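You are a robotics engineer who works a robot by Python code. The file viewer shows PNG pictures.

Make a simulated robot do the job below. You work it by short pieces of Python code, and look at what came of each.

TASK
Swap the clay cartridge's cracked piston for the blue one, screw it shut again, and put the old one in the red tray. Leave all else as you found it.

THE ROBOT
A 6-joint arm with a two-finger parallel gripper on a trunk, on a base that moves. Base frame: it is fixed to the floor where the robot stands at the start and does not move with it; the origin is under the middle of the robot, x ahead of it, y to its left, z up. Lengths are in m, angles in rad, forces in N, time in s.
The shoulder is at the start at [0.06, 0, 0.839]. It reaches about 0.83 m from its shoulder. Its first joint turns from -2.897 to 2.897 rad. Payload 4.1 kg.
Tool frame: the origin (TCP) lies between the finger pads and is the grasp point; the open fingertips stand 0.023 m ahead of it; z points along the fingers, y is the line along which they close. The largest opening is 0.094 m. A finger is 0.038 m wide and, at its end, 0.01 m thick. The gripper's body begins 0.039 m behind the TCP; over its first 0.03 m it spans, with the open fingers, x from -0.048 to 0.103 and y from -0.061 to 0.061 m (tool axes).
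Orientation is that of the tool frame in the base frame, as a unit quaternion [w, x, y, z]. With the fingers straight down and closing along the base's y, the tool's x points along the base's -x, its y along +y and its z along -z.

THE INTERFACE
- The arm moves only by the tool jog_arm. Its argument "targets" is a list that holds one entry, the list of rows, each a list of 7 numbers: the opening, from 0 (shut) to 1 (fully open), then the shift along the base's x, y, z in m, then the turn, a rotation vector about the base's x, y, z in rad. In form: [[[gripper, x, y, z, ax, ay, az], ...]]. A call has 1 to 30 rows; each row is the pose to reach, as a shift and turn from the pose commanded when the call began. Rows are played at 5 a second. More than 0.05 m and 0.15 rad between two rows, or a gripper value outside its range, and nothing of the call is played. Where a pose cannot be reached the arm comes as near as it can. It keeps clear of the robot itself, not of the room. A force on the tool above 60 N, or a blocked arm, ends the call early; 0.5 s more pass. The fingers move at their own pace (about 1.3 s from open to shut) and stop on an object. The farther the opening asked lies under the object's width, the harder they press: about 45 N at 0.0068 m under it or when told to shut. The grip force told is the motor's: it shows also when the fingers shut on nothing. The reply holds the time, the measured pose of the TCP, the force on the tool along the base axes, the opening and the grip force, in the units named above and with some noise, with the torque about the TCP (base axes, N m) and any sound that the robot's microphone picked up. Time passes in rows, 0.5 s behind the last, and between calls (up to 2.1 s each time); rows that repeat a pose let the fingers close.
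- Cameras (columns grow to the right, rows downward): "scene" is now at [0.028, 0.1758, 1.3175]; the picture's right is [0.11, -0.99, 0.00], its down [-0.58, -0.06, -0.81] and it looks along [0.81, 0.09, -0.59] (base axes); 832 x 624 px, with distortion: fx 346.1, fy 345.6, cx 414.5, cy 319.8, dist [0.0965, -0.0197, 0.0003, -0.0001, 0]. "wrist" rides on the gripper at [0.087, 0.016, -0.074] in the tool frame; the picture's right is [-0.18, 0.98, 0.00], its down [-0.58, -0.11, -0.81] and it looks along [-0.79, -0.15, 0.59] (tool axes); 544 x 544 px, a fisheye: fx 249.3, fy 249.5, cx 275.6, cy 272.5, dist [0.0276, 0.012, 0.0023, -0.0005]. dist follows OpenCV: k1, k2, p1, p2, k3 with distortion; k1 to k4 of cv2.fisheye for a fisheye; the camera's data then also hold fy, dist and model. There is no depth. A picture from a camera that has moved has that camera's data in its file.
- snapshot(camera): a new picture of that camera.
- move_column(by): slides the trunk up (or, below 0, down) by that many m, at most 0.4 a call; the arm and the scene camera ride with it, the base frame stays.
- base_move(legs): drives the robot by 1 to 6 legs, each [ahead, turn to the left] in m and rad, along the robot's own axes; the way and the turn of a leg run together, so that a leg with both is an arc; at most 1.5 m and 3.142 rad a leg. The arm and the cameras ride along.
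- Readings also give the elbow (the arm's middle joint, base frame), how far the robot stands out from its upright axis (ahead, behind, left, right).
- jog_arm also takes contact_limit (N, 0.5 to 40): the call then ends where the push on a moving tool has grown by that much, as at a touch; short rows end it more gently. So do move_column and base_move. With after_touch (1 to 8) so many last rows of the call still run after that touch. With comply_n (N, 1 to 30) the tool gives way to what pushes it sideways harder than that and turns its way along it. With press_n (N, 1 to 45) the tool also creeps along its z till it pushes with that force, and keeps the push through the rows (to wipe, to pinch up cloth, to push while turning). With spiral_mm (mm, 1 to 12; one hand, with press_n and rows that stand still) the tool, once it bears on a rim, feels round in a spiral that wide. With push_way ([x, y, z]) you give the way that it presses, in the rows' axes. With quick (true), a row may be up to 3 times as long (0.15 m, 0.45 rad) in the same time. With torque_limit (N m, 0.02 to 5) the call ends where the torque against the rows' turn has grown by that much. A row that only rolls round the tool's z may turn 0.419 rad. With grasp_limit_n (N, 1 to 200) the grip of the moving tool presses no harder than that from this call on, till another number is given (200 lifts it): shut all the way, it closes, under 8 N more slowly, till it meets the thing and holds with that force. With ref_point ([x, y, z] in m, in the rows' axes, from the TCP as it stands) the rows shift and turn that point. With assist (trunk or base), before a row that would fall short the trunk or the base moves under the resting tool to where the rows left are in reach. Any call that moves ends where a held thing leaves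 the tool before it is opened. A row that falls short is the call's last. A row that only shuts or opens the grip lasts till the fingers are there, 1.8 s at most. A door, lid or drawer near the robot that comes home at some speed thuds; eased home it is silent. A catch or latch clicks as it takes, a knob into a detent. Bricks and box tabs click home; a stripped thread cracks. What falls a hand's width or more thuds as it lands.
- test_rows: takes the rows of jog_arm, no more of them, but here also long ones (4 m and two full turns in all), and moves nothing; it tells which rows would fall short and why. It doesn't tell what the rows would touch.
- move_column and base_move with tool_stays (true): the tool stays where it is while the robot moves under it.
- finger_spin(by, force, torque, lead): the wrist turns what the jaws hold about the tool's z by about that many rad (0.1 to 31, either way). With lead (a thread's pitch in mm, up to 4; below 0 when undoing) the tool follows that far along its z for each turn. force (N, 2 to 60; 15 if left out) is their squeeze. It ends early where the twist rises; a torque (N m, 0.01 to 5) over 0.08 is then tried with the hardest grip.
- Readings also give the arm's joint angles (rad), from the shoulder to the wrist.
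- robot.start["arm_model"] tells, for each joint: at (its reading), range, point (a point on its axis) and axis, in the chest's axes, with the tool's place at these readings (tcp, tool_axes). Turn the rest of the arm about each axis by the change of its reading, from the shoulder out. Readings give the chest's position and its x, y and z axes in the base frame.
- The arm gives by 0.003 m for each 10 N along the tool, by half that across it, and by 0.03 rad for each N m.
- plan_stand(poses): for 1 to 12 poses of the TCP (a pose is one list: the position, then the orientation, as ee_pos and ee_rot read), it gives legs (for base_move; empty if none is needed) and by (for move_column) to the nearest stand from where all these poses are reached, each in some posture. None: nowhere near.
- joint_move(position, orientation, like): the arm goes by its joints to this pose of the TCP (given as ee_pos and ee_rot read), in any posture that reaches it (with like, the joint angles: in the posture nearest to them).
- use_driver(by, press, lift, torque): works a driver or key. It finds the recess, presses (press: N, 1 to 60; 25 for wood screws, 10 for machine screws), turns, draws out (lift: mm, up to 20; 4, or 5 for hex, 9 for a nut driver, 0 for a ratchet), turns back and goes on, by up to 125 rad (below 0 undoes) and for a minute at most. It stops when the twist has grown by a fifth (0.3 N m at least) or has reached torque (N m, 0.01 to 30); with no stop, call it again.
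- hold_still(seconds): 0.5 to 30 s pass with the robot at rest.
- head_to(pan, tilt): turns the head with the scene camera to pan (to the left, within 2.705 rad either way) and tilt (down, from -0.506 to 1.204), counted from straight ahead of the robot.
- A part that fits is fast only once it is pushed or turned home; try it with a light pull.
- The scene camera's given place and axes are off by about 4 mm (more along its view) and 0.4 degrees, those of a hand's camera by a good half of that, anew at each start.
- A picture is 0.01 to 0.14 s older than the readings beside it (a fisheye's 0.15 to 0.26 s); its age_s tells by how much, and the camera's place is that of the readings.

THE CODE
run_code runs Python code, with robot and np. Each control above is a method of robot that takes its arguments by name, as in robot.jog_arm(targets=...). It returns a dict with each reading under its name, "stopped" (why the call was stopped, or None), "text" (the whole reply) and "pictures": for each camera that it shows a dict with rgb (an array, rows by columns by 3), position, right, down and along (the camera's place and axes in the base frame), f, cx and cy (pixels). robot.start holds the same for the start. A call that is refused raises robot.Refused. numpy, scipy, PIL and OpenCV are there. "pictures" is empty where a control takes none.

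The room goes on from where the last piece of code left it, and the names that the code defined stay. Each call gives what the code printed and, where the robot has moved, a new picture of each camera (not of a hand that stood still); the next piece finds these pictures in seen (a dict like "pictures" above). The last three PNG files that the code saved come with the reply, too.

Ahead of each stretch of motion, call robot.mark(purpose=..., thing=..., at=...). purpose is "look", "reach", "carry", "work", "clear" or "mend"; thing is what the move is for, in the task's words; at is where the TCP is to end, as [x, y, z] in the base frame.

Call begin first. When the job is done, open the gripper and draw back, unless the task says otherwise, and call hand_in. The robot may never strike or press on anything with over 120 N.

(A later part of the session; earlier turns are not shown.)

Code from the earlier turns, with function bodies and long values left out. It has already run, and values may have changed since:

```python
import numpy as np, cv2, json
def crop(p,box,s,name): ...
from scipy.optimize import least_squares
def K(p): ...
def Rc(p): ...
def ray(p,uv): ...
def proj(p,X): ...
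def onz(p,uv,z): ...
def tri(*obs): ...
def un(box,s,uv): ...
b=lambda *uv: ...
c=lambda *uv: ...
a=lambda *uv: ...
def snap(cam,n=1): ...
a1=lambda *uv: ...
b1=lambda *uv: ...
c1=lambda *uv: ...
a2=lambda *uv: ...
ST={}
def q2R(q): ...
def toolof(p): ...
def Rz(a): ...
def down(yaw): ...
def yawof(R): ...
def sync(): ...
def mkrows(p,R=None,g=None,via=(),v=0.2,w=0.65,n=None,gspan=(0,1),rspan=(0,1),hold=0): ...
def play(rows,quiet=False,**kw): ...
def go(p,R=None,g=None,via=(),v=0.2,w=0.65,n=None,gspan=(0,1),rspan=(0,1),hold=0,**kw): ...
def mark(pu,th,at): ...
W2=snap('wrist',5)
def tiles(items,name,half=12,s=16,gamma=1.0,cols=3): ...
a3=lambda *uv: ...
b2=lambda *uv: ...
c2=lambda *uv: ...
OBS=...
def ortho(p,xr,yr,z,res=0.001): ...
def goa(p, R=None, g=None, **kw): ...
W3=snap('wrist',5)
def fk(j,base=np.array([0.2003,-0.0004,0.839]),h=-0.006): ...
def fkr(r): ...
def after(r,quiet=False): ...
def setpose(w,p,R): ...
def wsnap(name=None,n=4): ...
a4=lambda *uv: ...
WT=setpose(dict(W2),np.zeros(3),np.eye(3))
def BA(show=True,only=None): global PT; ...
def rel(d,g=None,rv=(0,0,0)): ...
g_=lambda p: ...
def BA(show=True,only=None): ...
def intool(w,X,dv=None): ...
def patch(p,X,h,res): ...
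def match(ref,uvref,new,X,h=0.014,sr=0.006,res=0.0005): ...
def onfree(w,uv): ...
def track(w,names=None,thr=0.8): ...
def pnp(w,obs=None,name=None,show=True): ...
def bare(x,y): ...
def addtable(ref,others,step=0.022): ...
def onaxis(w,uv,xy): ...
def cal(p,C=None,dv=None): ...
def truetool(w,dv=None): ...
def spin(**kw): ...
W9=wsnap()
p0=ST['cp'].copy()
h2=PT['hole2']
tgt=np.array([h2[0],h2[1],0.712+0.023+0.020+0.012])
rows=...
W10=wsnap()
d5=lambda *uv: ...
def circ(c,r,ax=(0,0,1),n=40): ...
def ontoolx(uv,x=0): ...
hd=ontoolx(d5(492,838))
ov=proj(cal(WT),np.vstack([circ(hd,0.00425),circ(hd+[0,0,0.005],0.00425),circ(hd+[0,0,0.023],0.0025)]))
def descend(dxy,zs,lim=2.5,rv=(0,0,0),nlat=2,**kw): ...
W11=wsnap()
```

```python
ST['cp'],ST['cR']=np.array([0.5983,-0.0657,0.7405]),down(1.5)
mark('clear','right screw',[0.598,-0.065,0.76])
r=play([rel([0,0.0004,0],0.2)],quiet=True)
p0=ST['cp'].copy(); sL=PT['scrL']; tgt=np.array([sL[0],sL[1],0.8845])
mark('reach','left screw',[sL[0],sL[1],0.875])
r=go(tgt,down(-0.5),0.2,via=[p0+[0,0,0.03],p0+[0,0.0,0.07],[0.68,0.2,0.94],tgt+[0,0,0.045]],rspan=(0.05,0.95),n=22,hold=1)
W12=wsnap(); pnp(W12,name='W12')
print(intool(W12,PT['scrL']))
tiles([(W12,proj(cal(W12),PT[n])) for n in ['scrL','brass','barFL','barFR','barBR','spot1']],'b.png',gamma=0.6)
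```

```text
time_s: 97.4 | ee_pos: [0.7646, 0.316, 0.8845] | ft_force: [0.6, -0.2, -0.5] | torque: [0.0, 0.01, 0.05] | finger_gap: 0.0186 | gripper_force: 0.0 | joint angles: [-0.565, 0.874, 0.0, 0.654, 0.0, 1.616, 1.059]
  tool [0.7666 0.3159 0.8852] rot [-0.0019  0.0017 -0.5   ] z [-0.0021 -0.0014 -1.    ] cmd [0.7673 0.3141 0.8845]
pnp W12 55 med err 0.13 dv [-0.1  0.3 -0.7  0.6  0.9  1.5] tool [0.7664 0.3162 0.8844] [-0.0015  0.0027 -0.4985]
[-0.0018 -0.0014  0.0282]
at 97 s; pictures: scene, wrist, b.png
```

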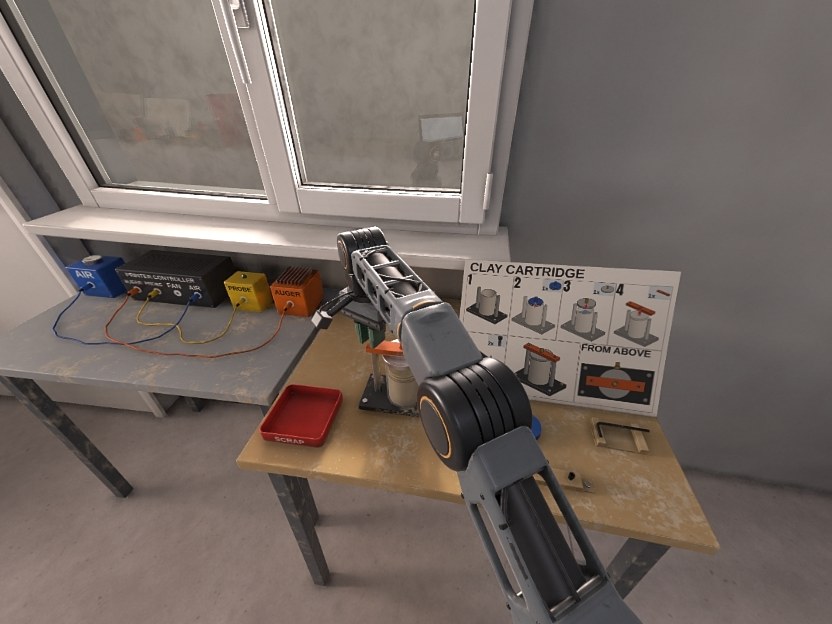

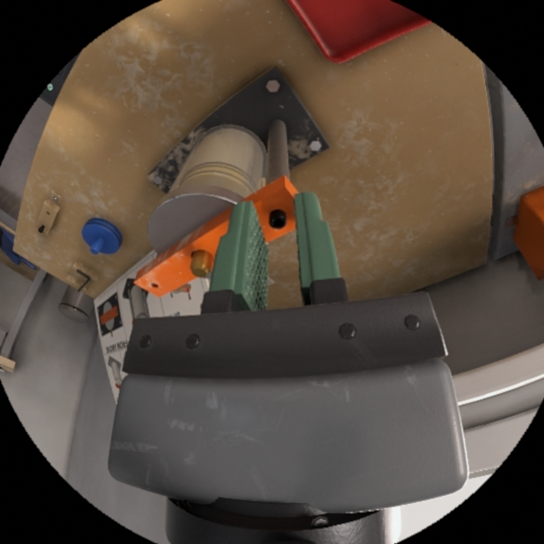

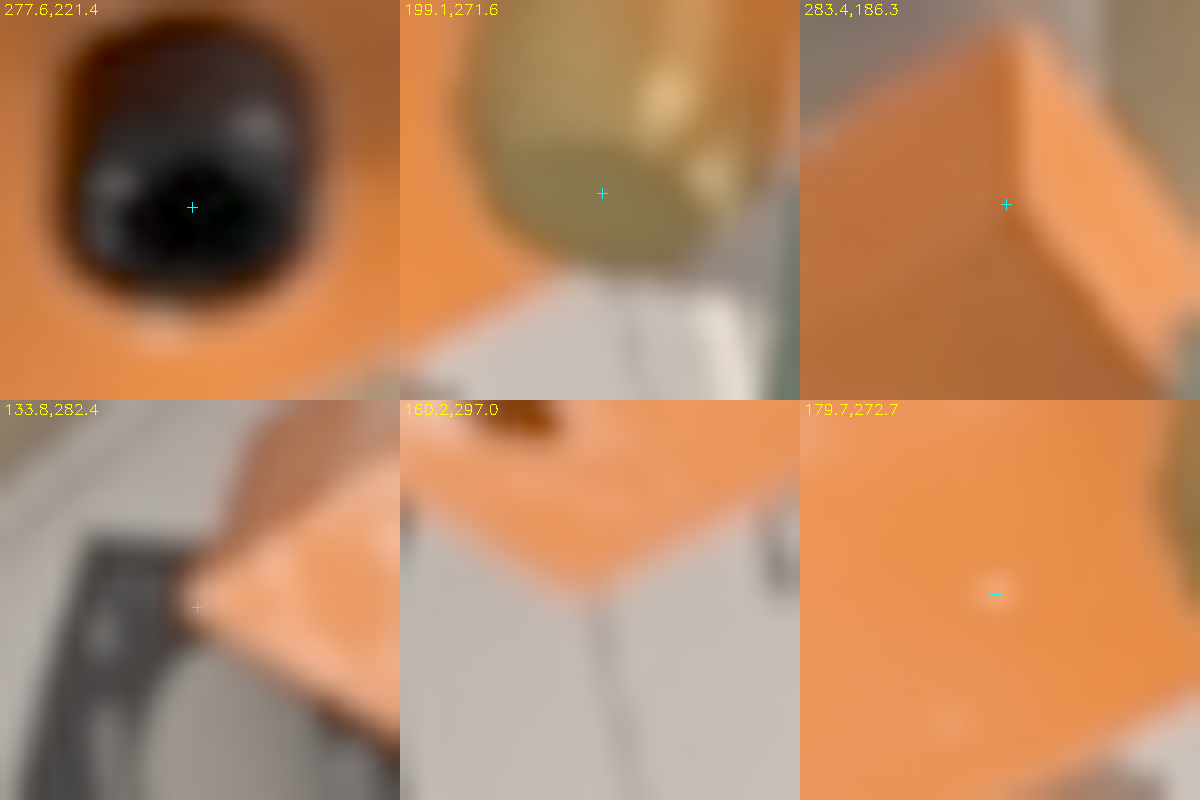

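```python
for n,uv in dict(scrL=(277.6,221.9),brass=(198.6,272.1),barFL=(283.9,186.2),barFR=(132.4,281.9),barBR=(159.0,297.4),spot1=(179.8,272.6)).items(): OBS[n]['W12']=uv
r=go(ST['cp']+[0.0004,-0.0008,-0.0095],n=3,g=0.16)
w=wsnap(n=2); p,R=pnp(w); d=np.r_[PT['scrL'][:2],0.8749]-p; print(d)
d=np.clip(d*0.7,-0.0015,0.0015)
mark('work','left screw',[sL[0],sL[1],0.875])
r=play([rel(d,0.0),rel(d,0.0)],grasp_limit_n=200)
r=play([rel([0,0,0],0.0,[0,0,a_]) for a_ in (0.012,0.025,0.04,0.08,0.16,0.28,0.4)],torque_limit=0.1)
W13=wsnap(); pnp(W13)
```

```text
time_s: 98.3 | ee_pos: [0.7666, 0.3135, 0.8767] | ft_force: [-0.4, -0.1, 0.6] | torque: [0.03, 0.0, 0.02] | finger_gap: 0.0158 | gripper_force: 0.1 | joint angles: [-0.564, 0.866, 0.0, 0.696, 0.0, 1.583, 1.058]
  tool [0.7668 0.3154 0.8759] rot [-0.0026  0.0024 -0.5   ] z [-0.003  -0.0019 -1.    ] cmd [0.7677 0.3133 0.875 ]
pnp None 55 med err 0.14 dv [-0.1  0.1  0.4  1.4 -0.3  1.8] tool [0.7667 0.3154 0.8763] [-0.0011  0.0025 -0.4982]
[ 0.0006 -0.0013 -0.0014]
time_s: 99.0 | ee_pos: [0.7664, 0.3131, 0.8752] | ft_force: [0.2, 2.8, 0.7] | torque: [0.01, 0.02, -0.02] | finger_gap: 0.0085 | gripper_force: 44.7 | joint angles: [-0.562, 0.859, 0.0, 0.71, 0.0, 1.574, 1.056]
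  tool [0.767  0.314  0.8753] rot [-0.0011  0.0011 -0.5   ] z [-0.0013 -0.0008 -1.    ] cmd [0.7681 0.3124 0.874 ]
time_s: 100.8 | ee_pos: [0.7663, 0.3127, 0.8753] | ft_force: [-3.4, 2.0, 0.5] | torque: [0.07, 0.02, -0.02] | finger_gap: 0.0084 | gripper_force: 45.0 | joint angles: [-0.56, 0.859, 0.0, 0.712, 0.0, 1.574, 0.658]
  tool [0.7674 0.3129 0.8747] rot [-0.002   0.0029 -0.104 ] z [-0.003  -0.0019 -1.    ] cmd [0.7681 0.3124 0.874 ]
pnp None 46 med err 0.10 dv [ -0.7   1.1   0.2   0.7  -0.1 -42.4] tool [0.7667 0.314  0.8749] [-0.0013  0.0029 -0.1464]
at 101 s; pictures: scene, wrist
```

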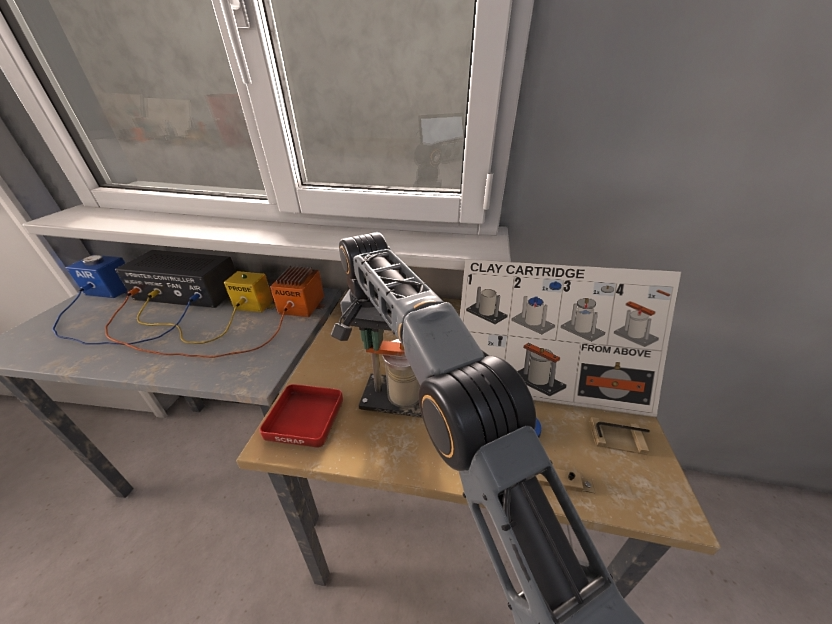

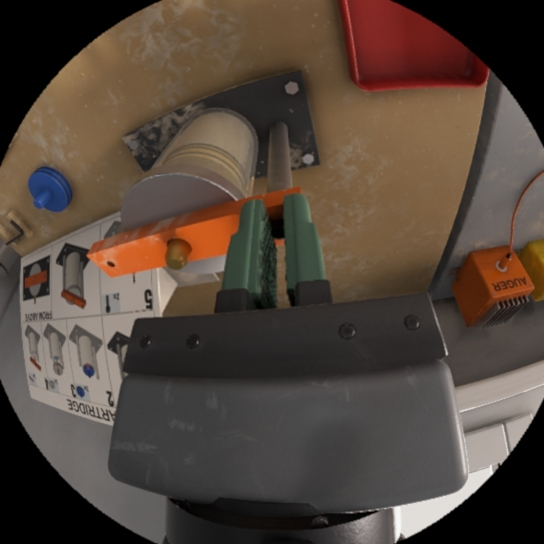

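```python
r=spin(by=-31,force=20,lead=-0.8)
W14=wsnap(); pnp(W14,name='W14')
print(intool(W14,[*PT['scrL'][:2],0.862]))
tiles([(W13,(280,225)),(W14,(280,225)),(W9,(280,225))],'a.png',half=24,s=10,gamma=0.5)
```

```text
time_s: 164.2 | ee_pos: [0.7657, 0.3134, 0.8811] | ft_force: [-0.2, -0.3, -0.2] | mean force: [-0.82, -0.87, -2.12] | torque: [0.0, -0.01, 0.03] | finger_gap: 0.0167 | gripper_force: 0.0 | joint angles: [-0.565, 0.866, 0.0, 0.682, -0.009, 1.599, -2.112] | fingers rolled: -30.997 | strokes: 11
  tool [0.7666 0.314  0.8806] rot [-0.0035  0.0141  2.6707] z [ 0.0001 -0.0106 -0.9999] cmd [0.7681 0.3124 0.874 ]
pnp W14 4 med err 0.11 dv [ 0.1  0.1 -0.5 -0.   0.3  1.5] tool [0.7667 0.3141 0.88  ] [-0.0031  0.0142  2.6723]
[ 0.0005 -0.0004  0.018 ]
at 164 s; pictures: scene, wrist, a.png
```

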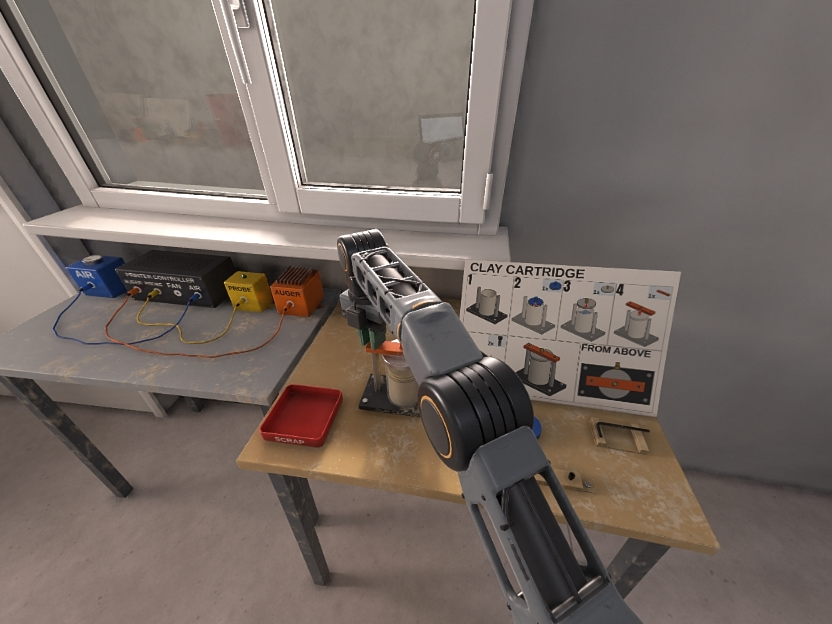

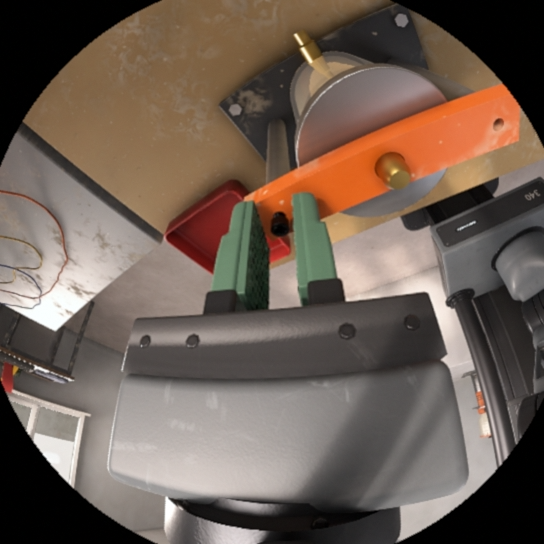

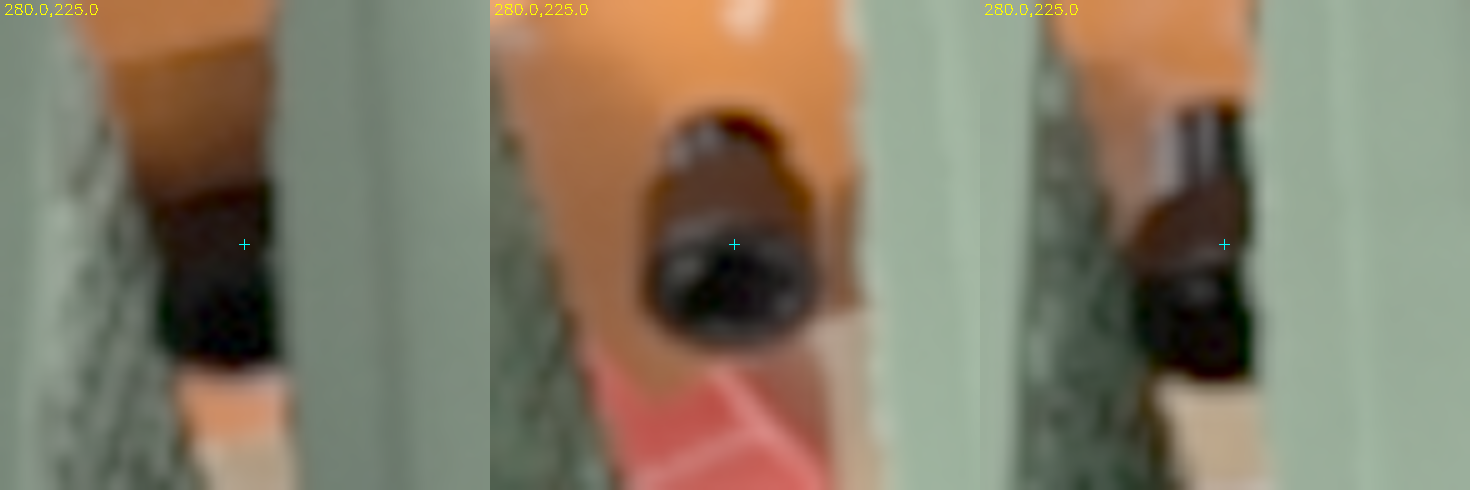

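```python
print(onaxis(W14,np.array([279.5,228.9]),PT['scrL']))
r=play([rel([0,0,-0.002],0.13)],quiet=True)
r=spin(by=-13,force=20,lead=-0.8)
W15=wsnap(); pnp(W15,name='W15')
print(intool(W15,[*PT['scrL'][:2],0.865]))
tiles([(W14,(280,225)),(W15,(280,225)),(W9,(280,225))],'a.png',half=24,s=10,gamma=0.5)
```

```text
(np.float64(0.8601788324173562), array([-0.8428,  0.0189]))
time_s: 175.4 | ee_pos: [0.7674, 0.3142, 0.8827] | ft_force: [0.1, -0.3, 0.5] | torque: [-0.01, -0.03, 0.0] | finger_gap: 0.0086 | gripper_force: 27.9 | joint angles: [-0.565, 0.876, 0.0, 0.656, -0.014, 1.614, -2.639] | fingers rolled: -3.665 | strokes: 2 | stopped: it has come off its thread and is still held
  tool [0.768  0.3139 0.8833] rot [ 0.0049 -0.0222 -3.0857] z [ 0.0036 -0.0143 -0.9999] cmd [0.7666 0.314  0.8786]
pnp W15 18 med err 0.13 dv [-0.6  0.1 -0.6 -0.6  1.8  2.2] tool [0.7674 0.3139 0.8827] [ 0.0021 -0.0229 -3.0835]
[-0.0002 -0.0004  0.0177]
at 175 s; pictures: scene, wrist, a.png
```

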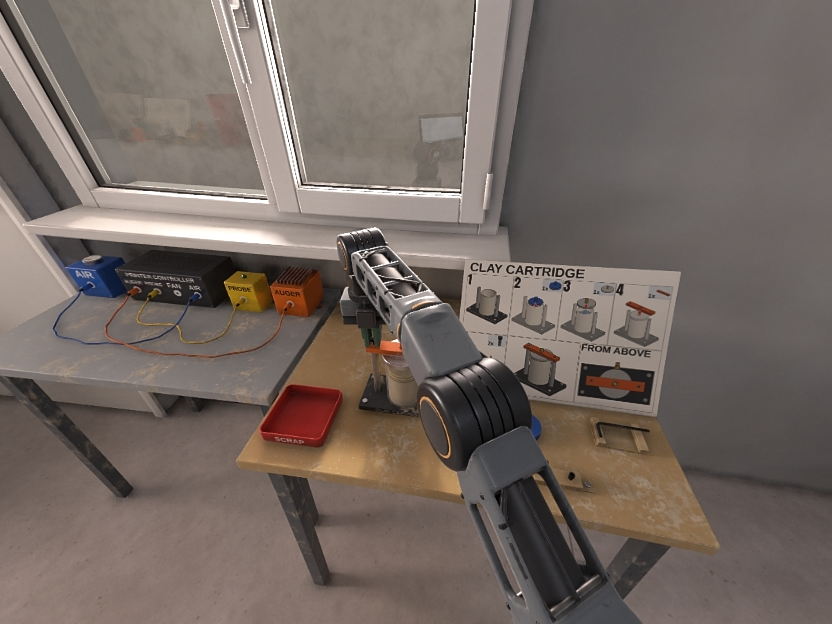

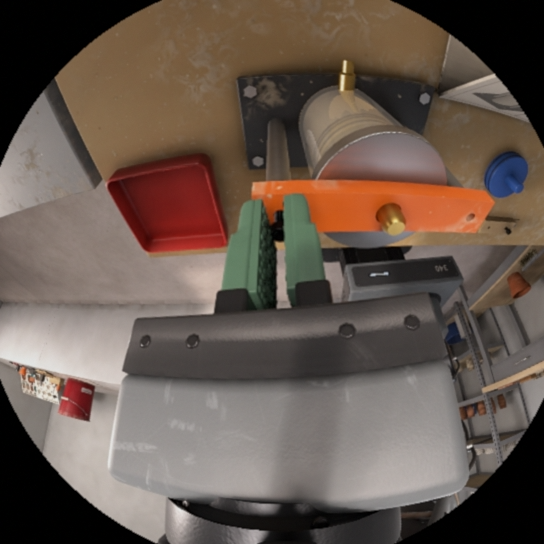

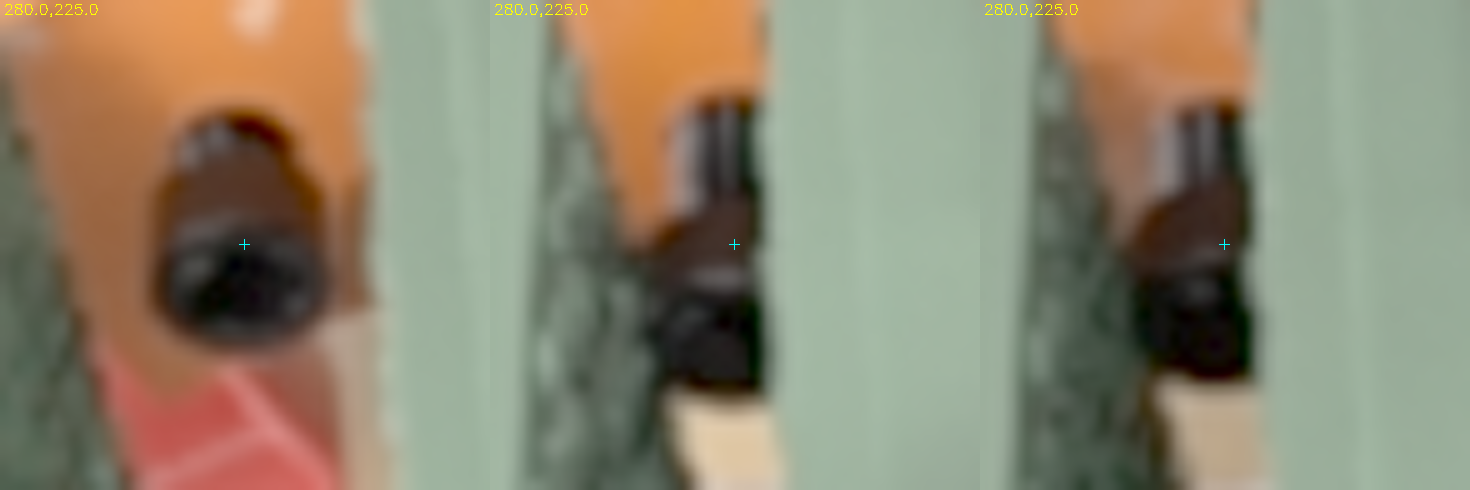

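```python
ST['cp'],ST['cR']=truetool(W15); p0=ST['cp'].copy()
h1=PT['hole1']; tgt=np.array([h1[0]-0.0003,h1[1],0.7115+0.0395+0.006])
mark('carry','left screw',[h1[0],h1[1],0.740])
r=go(tgt,down(1.5),0.0,via=[p0+[0,-0.0002,0.018],p0+[0,-0.0004,0.05],[0.64,0.16,0.93],tgt+[0,0,0.07]],n=21,rspan=(0.08,0.95),hold=1)
W16=wsnap(); pnp(W16,name='W16')
print(intool(W16,PT['hole1']))
tiles([(W16,(279,212),np.vstack([ov,proj(cal(W16),circ(PT['hole1'],0.0033))]))],'a.png',half=34,s=14,gamma=0.5,cols=1)
```

```text
time_s: 179.9 | ee_pos: [0.6013, -0.0206, 0.7579] | ft_force: [0.3, 1.0, 0.3] | torque: [0.04, 0.01, 0.02] | finger_gap: 0.0086 | gripper_force: 28.6 | joint angles: [0.051, 0.129, 0.0, 2.215, -0.003, 0.799, -1.553]
  tool [ 0.6019 -0.0207  0.7577] rot [-0.0004  0.0029  1.4982] z [-0.0017 -0.002  -1.    ] cmd [ 0.6012 -0.0202  0.757 ]
pnp W16 27 med err 0.15 dv [-0.1 -0.2  0.3 -1.5  0.7  1.3] tool [ 0.6017 -0.0208  0.758 ] [-0.0011  0.0045  1.4995]
[-0.0008  0.0002  0.0464]
at 180 s; pictures: scene, wrist, a.png
```

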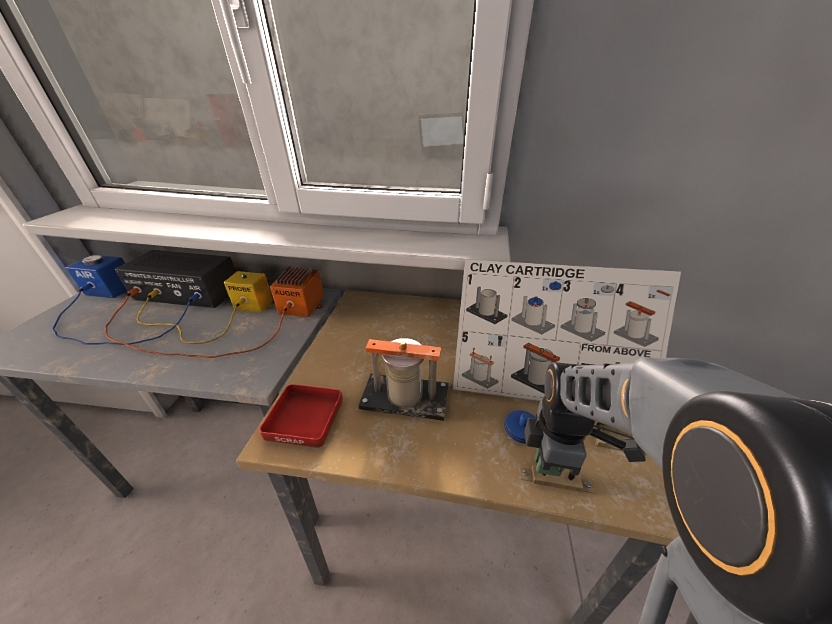

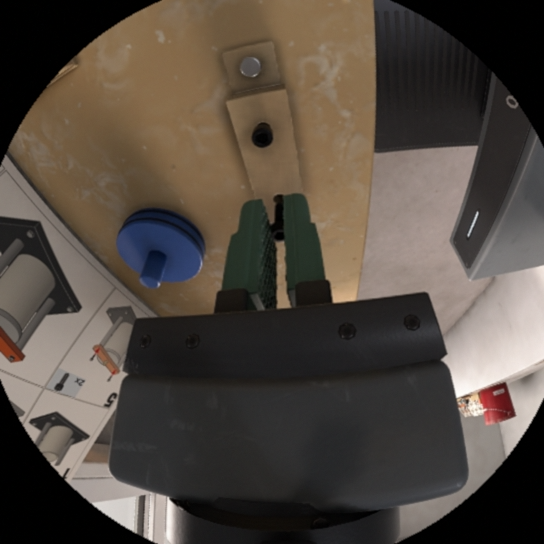

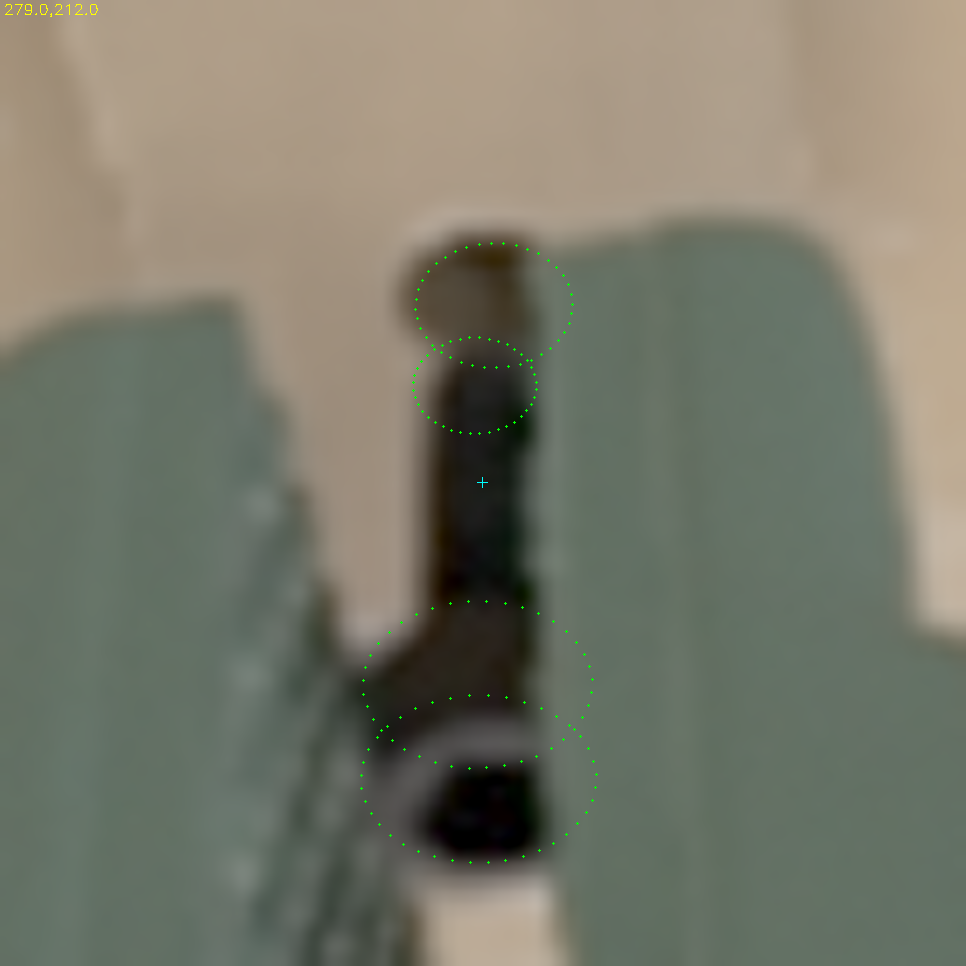

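```python
OBS['hole1']['W16']=proj(cal(W16),PT['hole1'])+[-1.1,-0.5]
c0=ST['cp'].copy()
r=descend([0.0003,0],np.array([3,5.5,7.5,9.5,12.5,15.5,17.5,18.5,19.5,20.5,21.5])/1000)
W17=wsnap(); pnp(W17,name='W17')
print(intool(W17,PT['hole1']))
tiles([(W17,(279,212),np.vstack([ov,proj(cal(W17),circ(PT['hole1'],0.0033))])),(W16,(262,135))],'a.png',half=34,s=9,gamma=0.5,cols=2)
```

```text
time_s: 182.4 | ee_pos: [0.6003, -0.0199, 0.7404] | ft_force: [0.4, -0.7, 0.8] | torque: [0.0, 0.01, 0.01] | finger_gap: 0.0086 | gripper_force: 28.5 | joint angles: [0.051, 0.168, 0.0, 2.234, -0.003, 0.742, -1.553] | stopped in row 10: the force on the tool changed by as much as was asked; the commanded pose now lies on the row's line, as far along as the tool got
  tool [ 0.601  -0.0206  0.7394] rot [0.0005 0.0035 1.4983] z [-0.0027 -0.0018 -1.    ] cmd [ 0.6015 -0.0202  0.7355]
  STOP: stopped in row 10: the force on the tool changed by as much as was asked; the commanded pose now lies on the row's line, as far along as the tool got
pnp W17 26 med err 0.15 dv [ 0.1 -0.9 -0.1 -1.1  0.7  1.9] tool [ 0.6011 -0.0214  0.7393] [0.0002 0.005  1.5002]
[-0.0013 -0.0004  0.0277]
at 182 s; pictures: scene, wrist, a.png
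```

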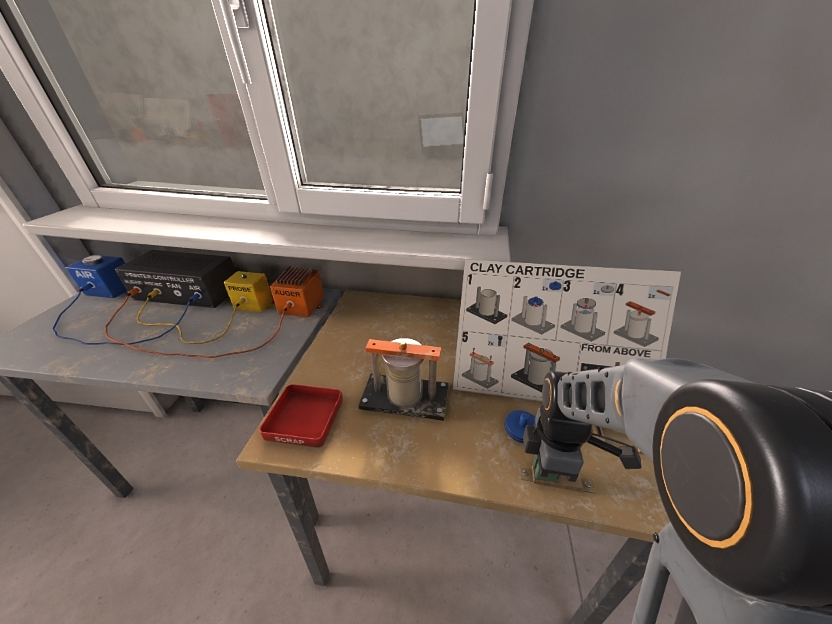

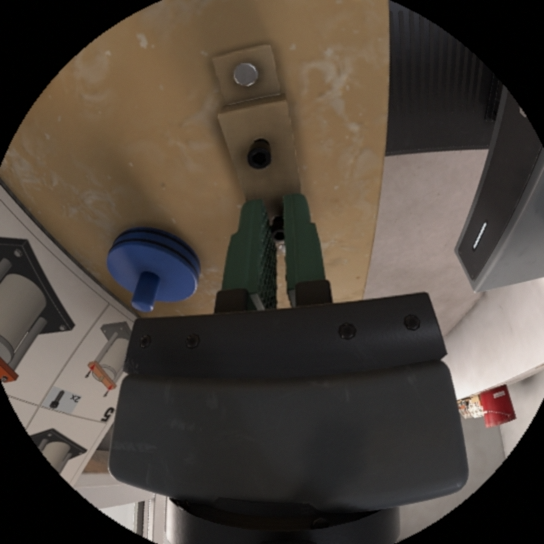

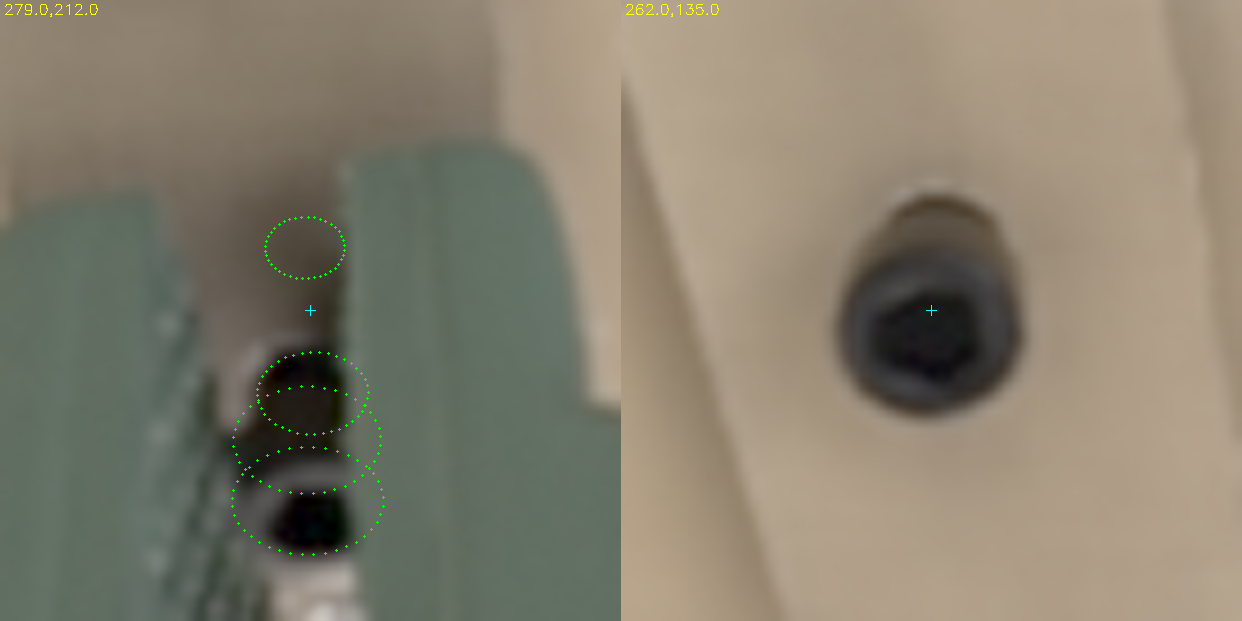

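```python
FIXED=['boltFL','boltFR','boltBR']
ST['cp'],ST['cR']=np.array([0.6015,-0.0202,0.7395]),down(1.5)
mark('clear','left screw',[0.601,-0.02,0.76])
r=play([rel([0,0.0003,0],0.2)],quiet=True)
BA(only=['scrR','scrL','brass','hole1','hole2','barFR','barFL','barBR','barBL'])
dv_=PT['scrL']-PT['scrR']; YB=np.arctan2(dv_[1],dv_[0]); CC=(PT['scrL']+PT['scrR'])/2; print(YB,CC,np.linalg.norm(dv_))
p0=ST['cp'].copy(); tgt=np.array([CC[0],CC[1],0.885])
mark('reach','orange bar of the cartridge',[CC[0],CC[1],0.8635])
r=go(tgt,down(YB),0.48,via=[p0+[0,0,0.03],p0+[0,0.0,0.07],[0.69,0.17,0.95],tgt+[0,0,0.045]],gspan=(0.1,0.7),n=17,hold=1)
W18=wsnap(); pnp(W18,name='W18')
crop(W18,(170,50,390,320),4,'a.png')
```

```text
{'w': array([-0.0013, -0.0014,  0.0005,  0.0019, -0.0043,  0.0019]), 's': array([ 0.0007,  0.0002, -0.    , -0.0068,  0.0001,  0.0086]), 'pp': array([-0.2828, -0.3449]), 'zt': np.float64(0.6987731729403955)} fing [0.0189 0.0232 0.0012] rms 0.4372500608523218 sd [0.0002 0.0003 0.0004 0.0012 0.0015 0.001 ]
cam shift in tool [ 0.0007 -0.0012  0.0014]
{'S0': [-0.4, 0.1, -0.0, 0.3, 0.5, -0.4], 'S1': [0.4, -0.2, -0.0, 0.2, 0.1, 0.0], 'W0': [0.4, 0.6, 0.8, 0.3, -0.7, 0.2], 'W1': [1.0, -0.3, -0.2, -0.3, 0.2, 0.1], 'W2': [-0.4, 0.6, -0.2, 0.1, 0.7, 2.2], 'W3': [-0.0, 0.4, 2.3, -0.7, -1.2, -1.6], 'W4': [0.2, -0.0, -0.3, 0.5, -1.5, 1.4], 'W5': [-0.4, 0.2, -0.6, -0.8, 0.1, 0.8], 'W6': [-0.5, 0.3, -0.5, 1.2, 1.4, -12.1], 'W7': [0.2, -0.3, -0.1, -0.5, -0.4, -0.7], 'W8': [0.2, -0.2, -0.9, -0.4, -0.4, 0.1], 'W9': [-0.1, -0.2, -0.2, 0.9, -0.8, 1.1], 'W10': [0.2, -0.4, 0.9, -0.8, 0.3, 0.3], 'W11': [0.1, -0.2, -0.8, -0.8, 0.8, 1.6], 'W12': [-0.0, 0.3, -0.6, 0.4, 0.9, 0.9], 'W14': [0.2, 0.1, -0.3, 0.2, -0.4, 0.9], 'W15': [-0.5, 0.0, -0.5, -0.2, 1.0, 1.1], 'W16': [-0.3, 0.0, 0.8, -0.4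, 0.8, 0.8], 'W17': [0.1, -0.5, 0.0, -0.4, -0.1, 1.1]}
hole1 [ 0.6016 -0.02    0.7115] [0.0004 0.0004 0.0004] max 1.0
hole2 [ 0.5984 -0.0642  0.7114] [0.0004 0.0005 0.0004] max 0.3
scrL [0.7675 0.314  0.8562] [0.0004 0.0004 0.0003] max 1.0
scrR [0.758  0.1898 0.8561] [0.0003 0.0003 0.0003] max 0.7
brass [0.7626 0.2518 0.8637] [0.0004 0.0003 0.0003] max 1.3
barFR [0.7421 0.1768 0.8516] [0.0004 0.0003 0.0004] max 1.1
barBR [0.77   0.1752 0.8519] [0.0004 0.0003 0.0003] max 1.0
barFL [0.7543 0.3288 0.8511] [0.0004 0.0004 0.0003] max 0.2
barBL [0.7829 0.3274 0.8509] [0.0004 0.0004 0.0003] max 0.4
1.494703357143457 [0.7627 0.2519 0.8561] 0.12450419568860797
time_s: 186.9 | ee_pos: [0.7623, 0.2515, 0.8845] | ft_force: [0.7, 1.5, -0.3] | torque: [-0.01, 0.01, -0.01] | finger_gap: 0.0441 | gripper_force: 0.1 | joint angles: [-0.469, 0.677, 0.0, 0.995, 0.002, 1.47, -1.031]
  tool [0.7634 0.2507 0.8847] rot [ 0.0023 -0.0001  1.4938] z [-0.0014  0.0015 -1.    ] cmd [0.7627 0.2519 0.885 ]
pnp W18 7 med err 0.12 dv [-0.2 -0.5  3.2  0.3 -0.   1.6] tool [0.7632 0.2502 0.8879] [ 0.0025 -0.0003  1.4954]
at 187 s; pictures: scene, wrist, a.png
```

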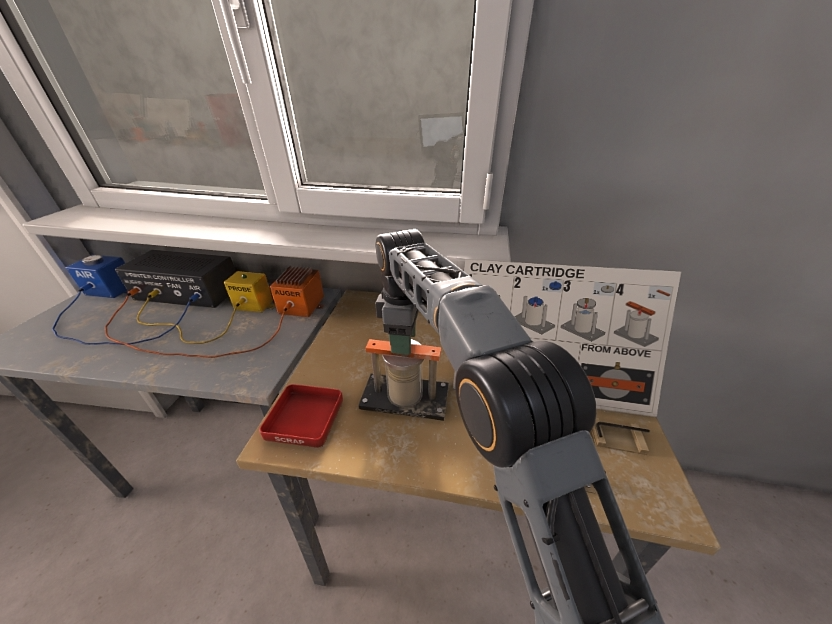

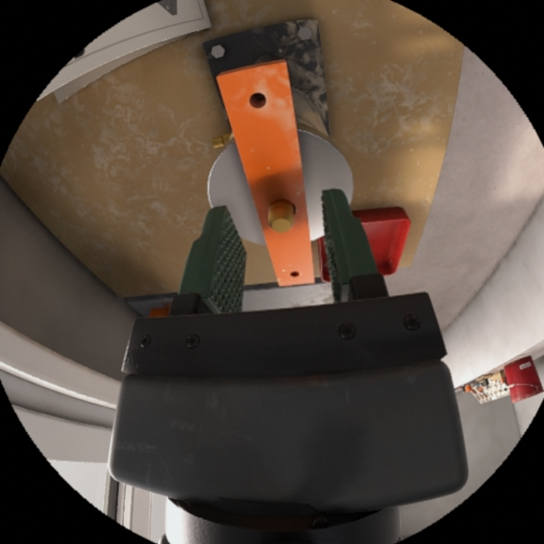

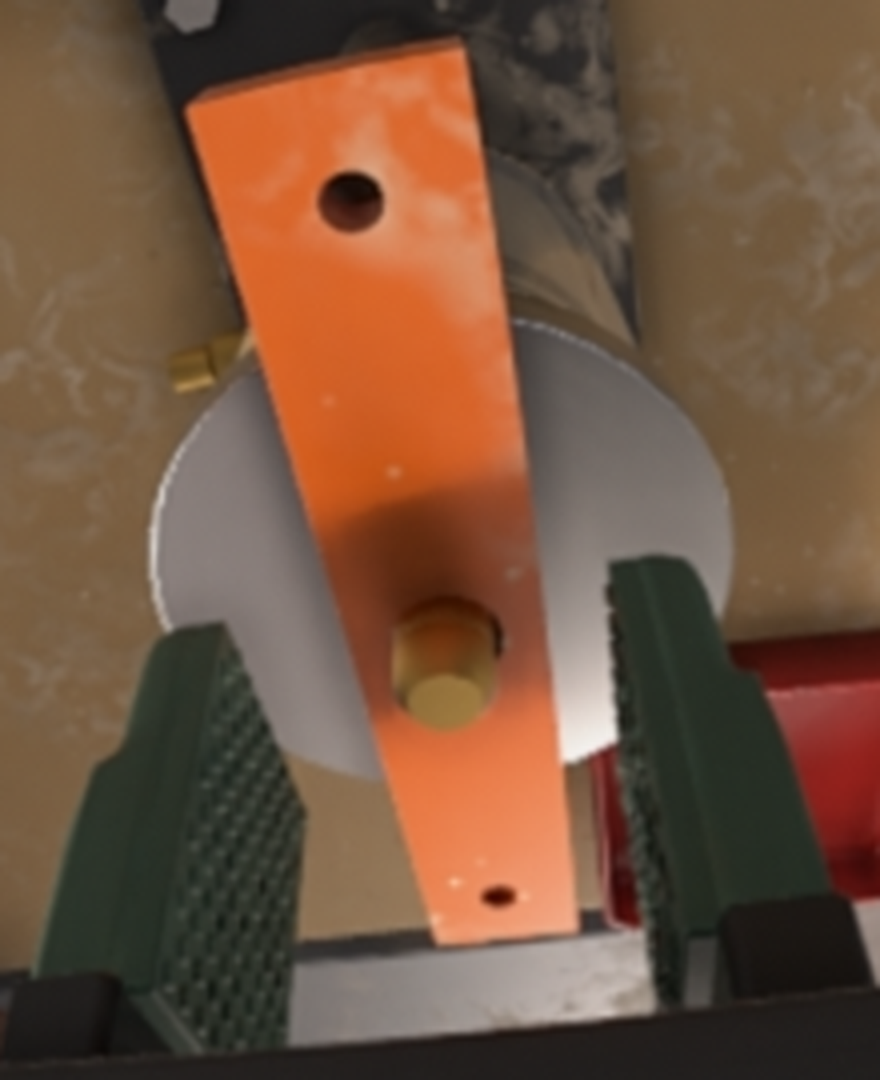

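```python
e1=lambda *uv:un((170,50),4,uv)
pnp(W18,name='W18'); pnp(W18,name='W18')
cw=cal(W18)
print('holeR',onz(cw,e1(351,201),0.8513),'holeL',onz(cw,e1(498,896),0.8513),'brass',onz(cw,e1(446,702),0.8637))
print([onz(cw,e1(*u),0.8513) for u in [(186,108),(466,46),(437,946),(579,932)]])
def fitcirc(obs,c0,r0,fixxy=False):
    def f(x): return np.concatenate([np.linalg.norm(np.reshape(onz(cal(p),np.array(uvs),x[2]),(-1,3))[:,:2]-x[:2],axis=1)-x[3] for p,uvs in obs]+([(x[:2]-c0[:2])*10] if fixxy else []))*1000
    s=least_squares(f,np.r_[c0,r0],x_scale=1e-3); return s.x,np.round(np.sqrt(np.mean(s.fun**2)),2)
e9=lambda *uv:un((60,60),4,uv)
print('lid',fitcirc([(W18,[e1(*u) for u in [(150,555),(183,448),(240,380),(530,320),(640,365),(700,435),(733,530),(340,771),(580,760)]]),(W9,[e9(*u) for u in [(245,560),(280,478),(360,420),(460,402),(560,416),(660,464)]]),(W2,[c2(*u) for u in [(410,405),(480,322),(570,270),(680,251),(800,282),(880,345),(930,420),(630,780),(760,755),(860,690)]])],np.r_[CC[:2],0.837],0.042))
print('bar bottom',onaxis(W2,c2(1138,448),PT['barFL']),onaxis(W3,a4(1211,120),PT['barFL']),onaxis(W9,e9(957,476),PT['barBR']))
```

```text
pnp W18 7 med err 0.12 dv [-0.2 -0.5  3.2  0.3 -0.   1.6] tool [0.7632 0.2502 0.8879] [ 0.0025 -0.0003  1.4954]
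pnp W18 7 med err 0.12 dv [-0.2 -0.5  3.2  0.3 -0.   1.6] tool [0.7632 0.2502 0.8879] [ 0.0025 -0.0003  1.4955]
holeR [0.7567 0.1893 0.8513] holeL [0.7679 0.3122 0.8513] brass [0.7626 0.2511 0.8637]
[array([0.7693, 0.1743, 0.8513]), array([0.7412, 0.1765, 0.8513]), array([0.7832, 0.3257, 0.8513]), array([0.7549, 0.3283, 0.8513])]
lid (array([0.7628, 0.2516, 0.8386, 0.0441]), np.float64(0.42))
bar bottom (np.float64(0.8401674042919173), array([ 0.1701, -0.2093])) (np.float64(0.8395011172963155), array([ 0.0834, -0.0875])) (np.float64(0.8401203176429236), array([-1.7238,  0.2423]))
at 187 s; pictures: none, as the robot has not moved
```

```python
rows=mkrows([CC[0]-0.0004,CC[1],0.8652],None,0.42,n=3); rows+= [[0.0]+rows[-1][1:]]*2
r=play(rows,grasp_limit_n=30)
W19=wsnap(); pnp(W19,name='W19'); BARGRIP=(ST['cp'].copy(),ST['cR'].copy())
crop(W19,(170,50,390,320),4,'a.png')
```

```text
time_s: 188.7 | ee_pos: [0.7606, 0.2522, 0.8641] | ft_force: [0.1, -0.4, 0.4] | mean force: [0.35, -0.46, 0.46] | torque: [0.01, 0.02, -0.02] | finger_gap: 0.0276 | gripper_force: 26.5 | joint angles: [-0.471, 0.675, 0.0, 1.056, 0.0, 1.41, -1.03]
  tool [0.7624 0.2511 0.8652] rot [-0.0002 -0.0005  1.495 ] z [ 0.0004  0.0002 -1.    ] cmd [0.7623 0.2519 0.8652]
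pnp W19 7 med err 0.15 dv [-0.6  0.7 -0.7  1.1  1.4  0.9] tool [0.7618 0.2518 0.8644] [ 0.0018 -0.0002  1.496 ]
at 189 s; pictures: scene, wrist, a.png
```

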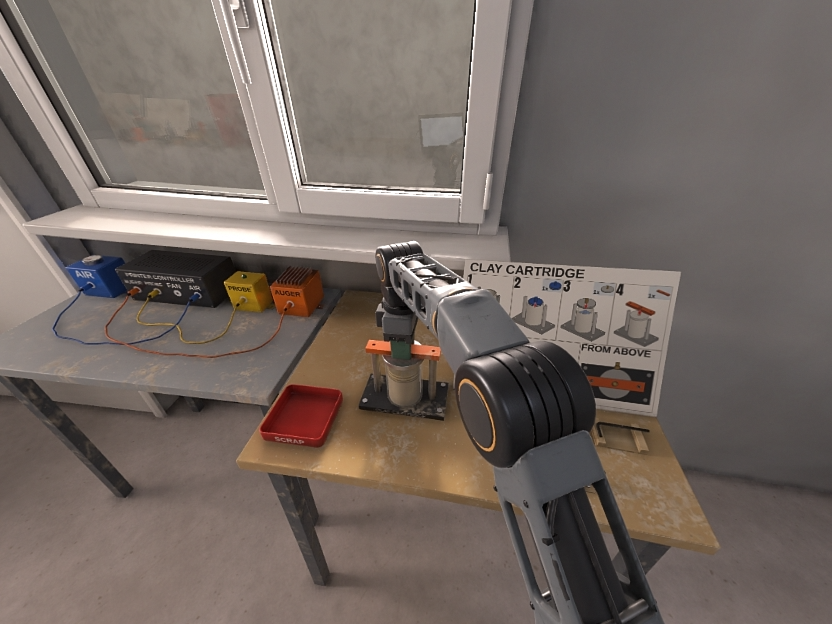

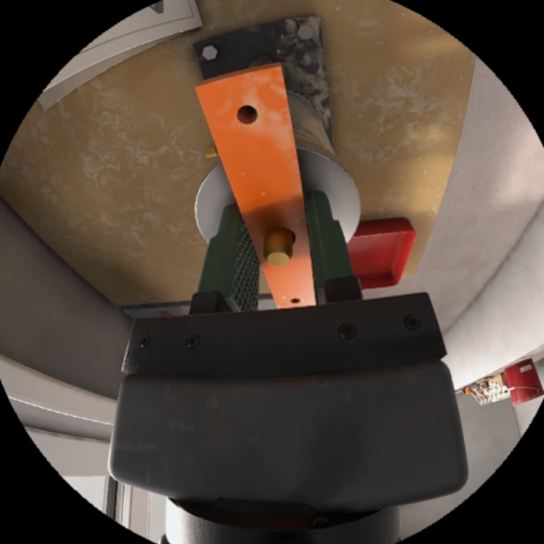

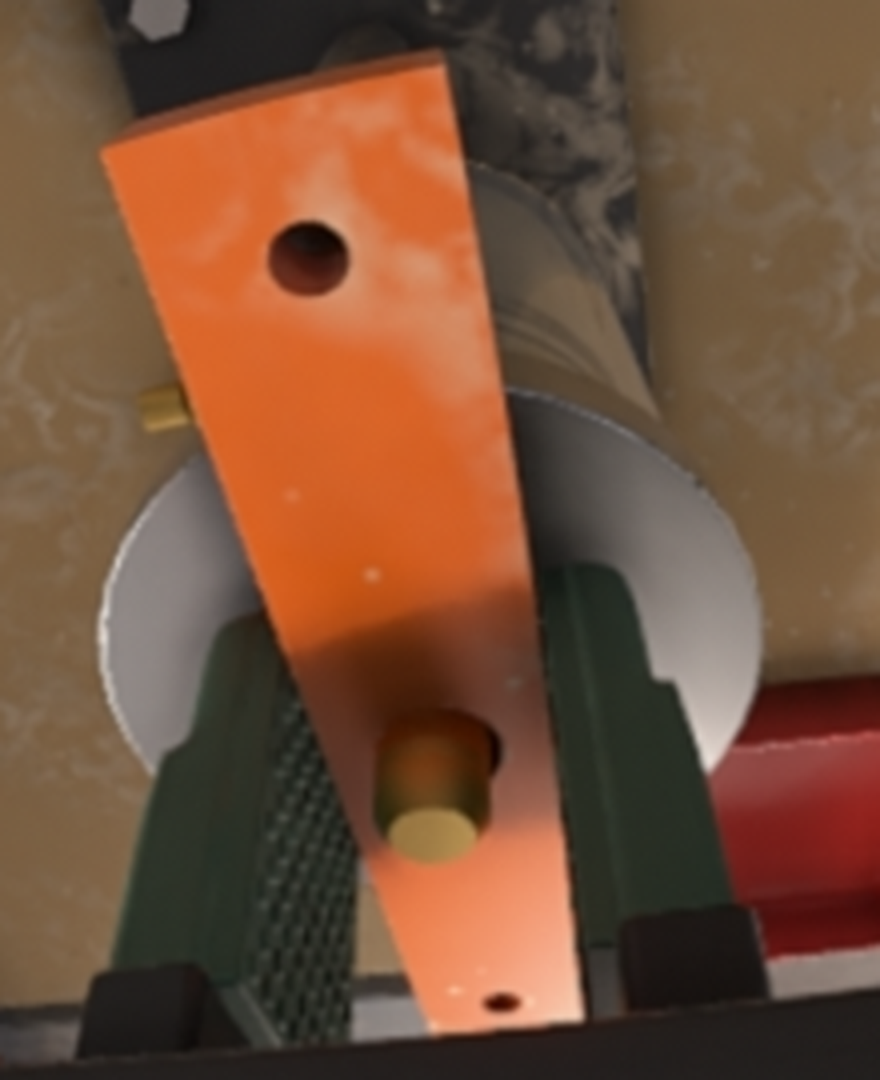

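```python
BARPL=np.array([0.615,0.135,0.6988+(0.8644-0.8395)])
mark('carry','orange bar of the cartridge',BARPL)
r=play([rel([0.0006,0,z/1000]) for z in (2,7,15,25,35,40)])
W20=wsnap(); pnp(W20,name='W20'); S4=snap('scene',3)
crop(S4,(330,290,490,430),6,'a.png')
```

```text
time_s: 190.2 | ee_pos: [0.7617, 0.2526, 0.9055] | ft_force: [-1.0, 0.4, -1.3] | torque: [-0.02, -0.04, 0.01] | finger_gap: 0.0276 | gripper_force: 26.5 | joint angles: [-0.471, 0.681, 0.0, 0.93, 0.0, 1.531, -1.03]
  tool [0.7632 0.2515 0.9044] rot [0.0002 0.0006 1.495 ] z [-0.0005 -0.0002 -1.    ] cmd [0.7629 0.2519 0.9052]
pnp W20 7 med err 0.14 dv [-0.2  0.  -1.7  0.5  0.5  0.9] tool [0.763  0.2515 0.9027] [0.0009 0.0006 1.4959]
at 190 s; pictures: scene, wrist, a.png
```

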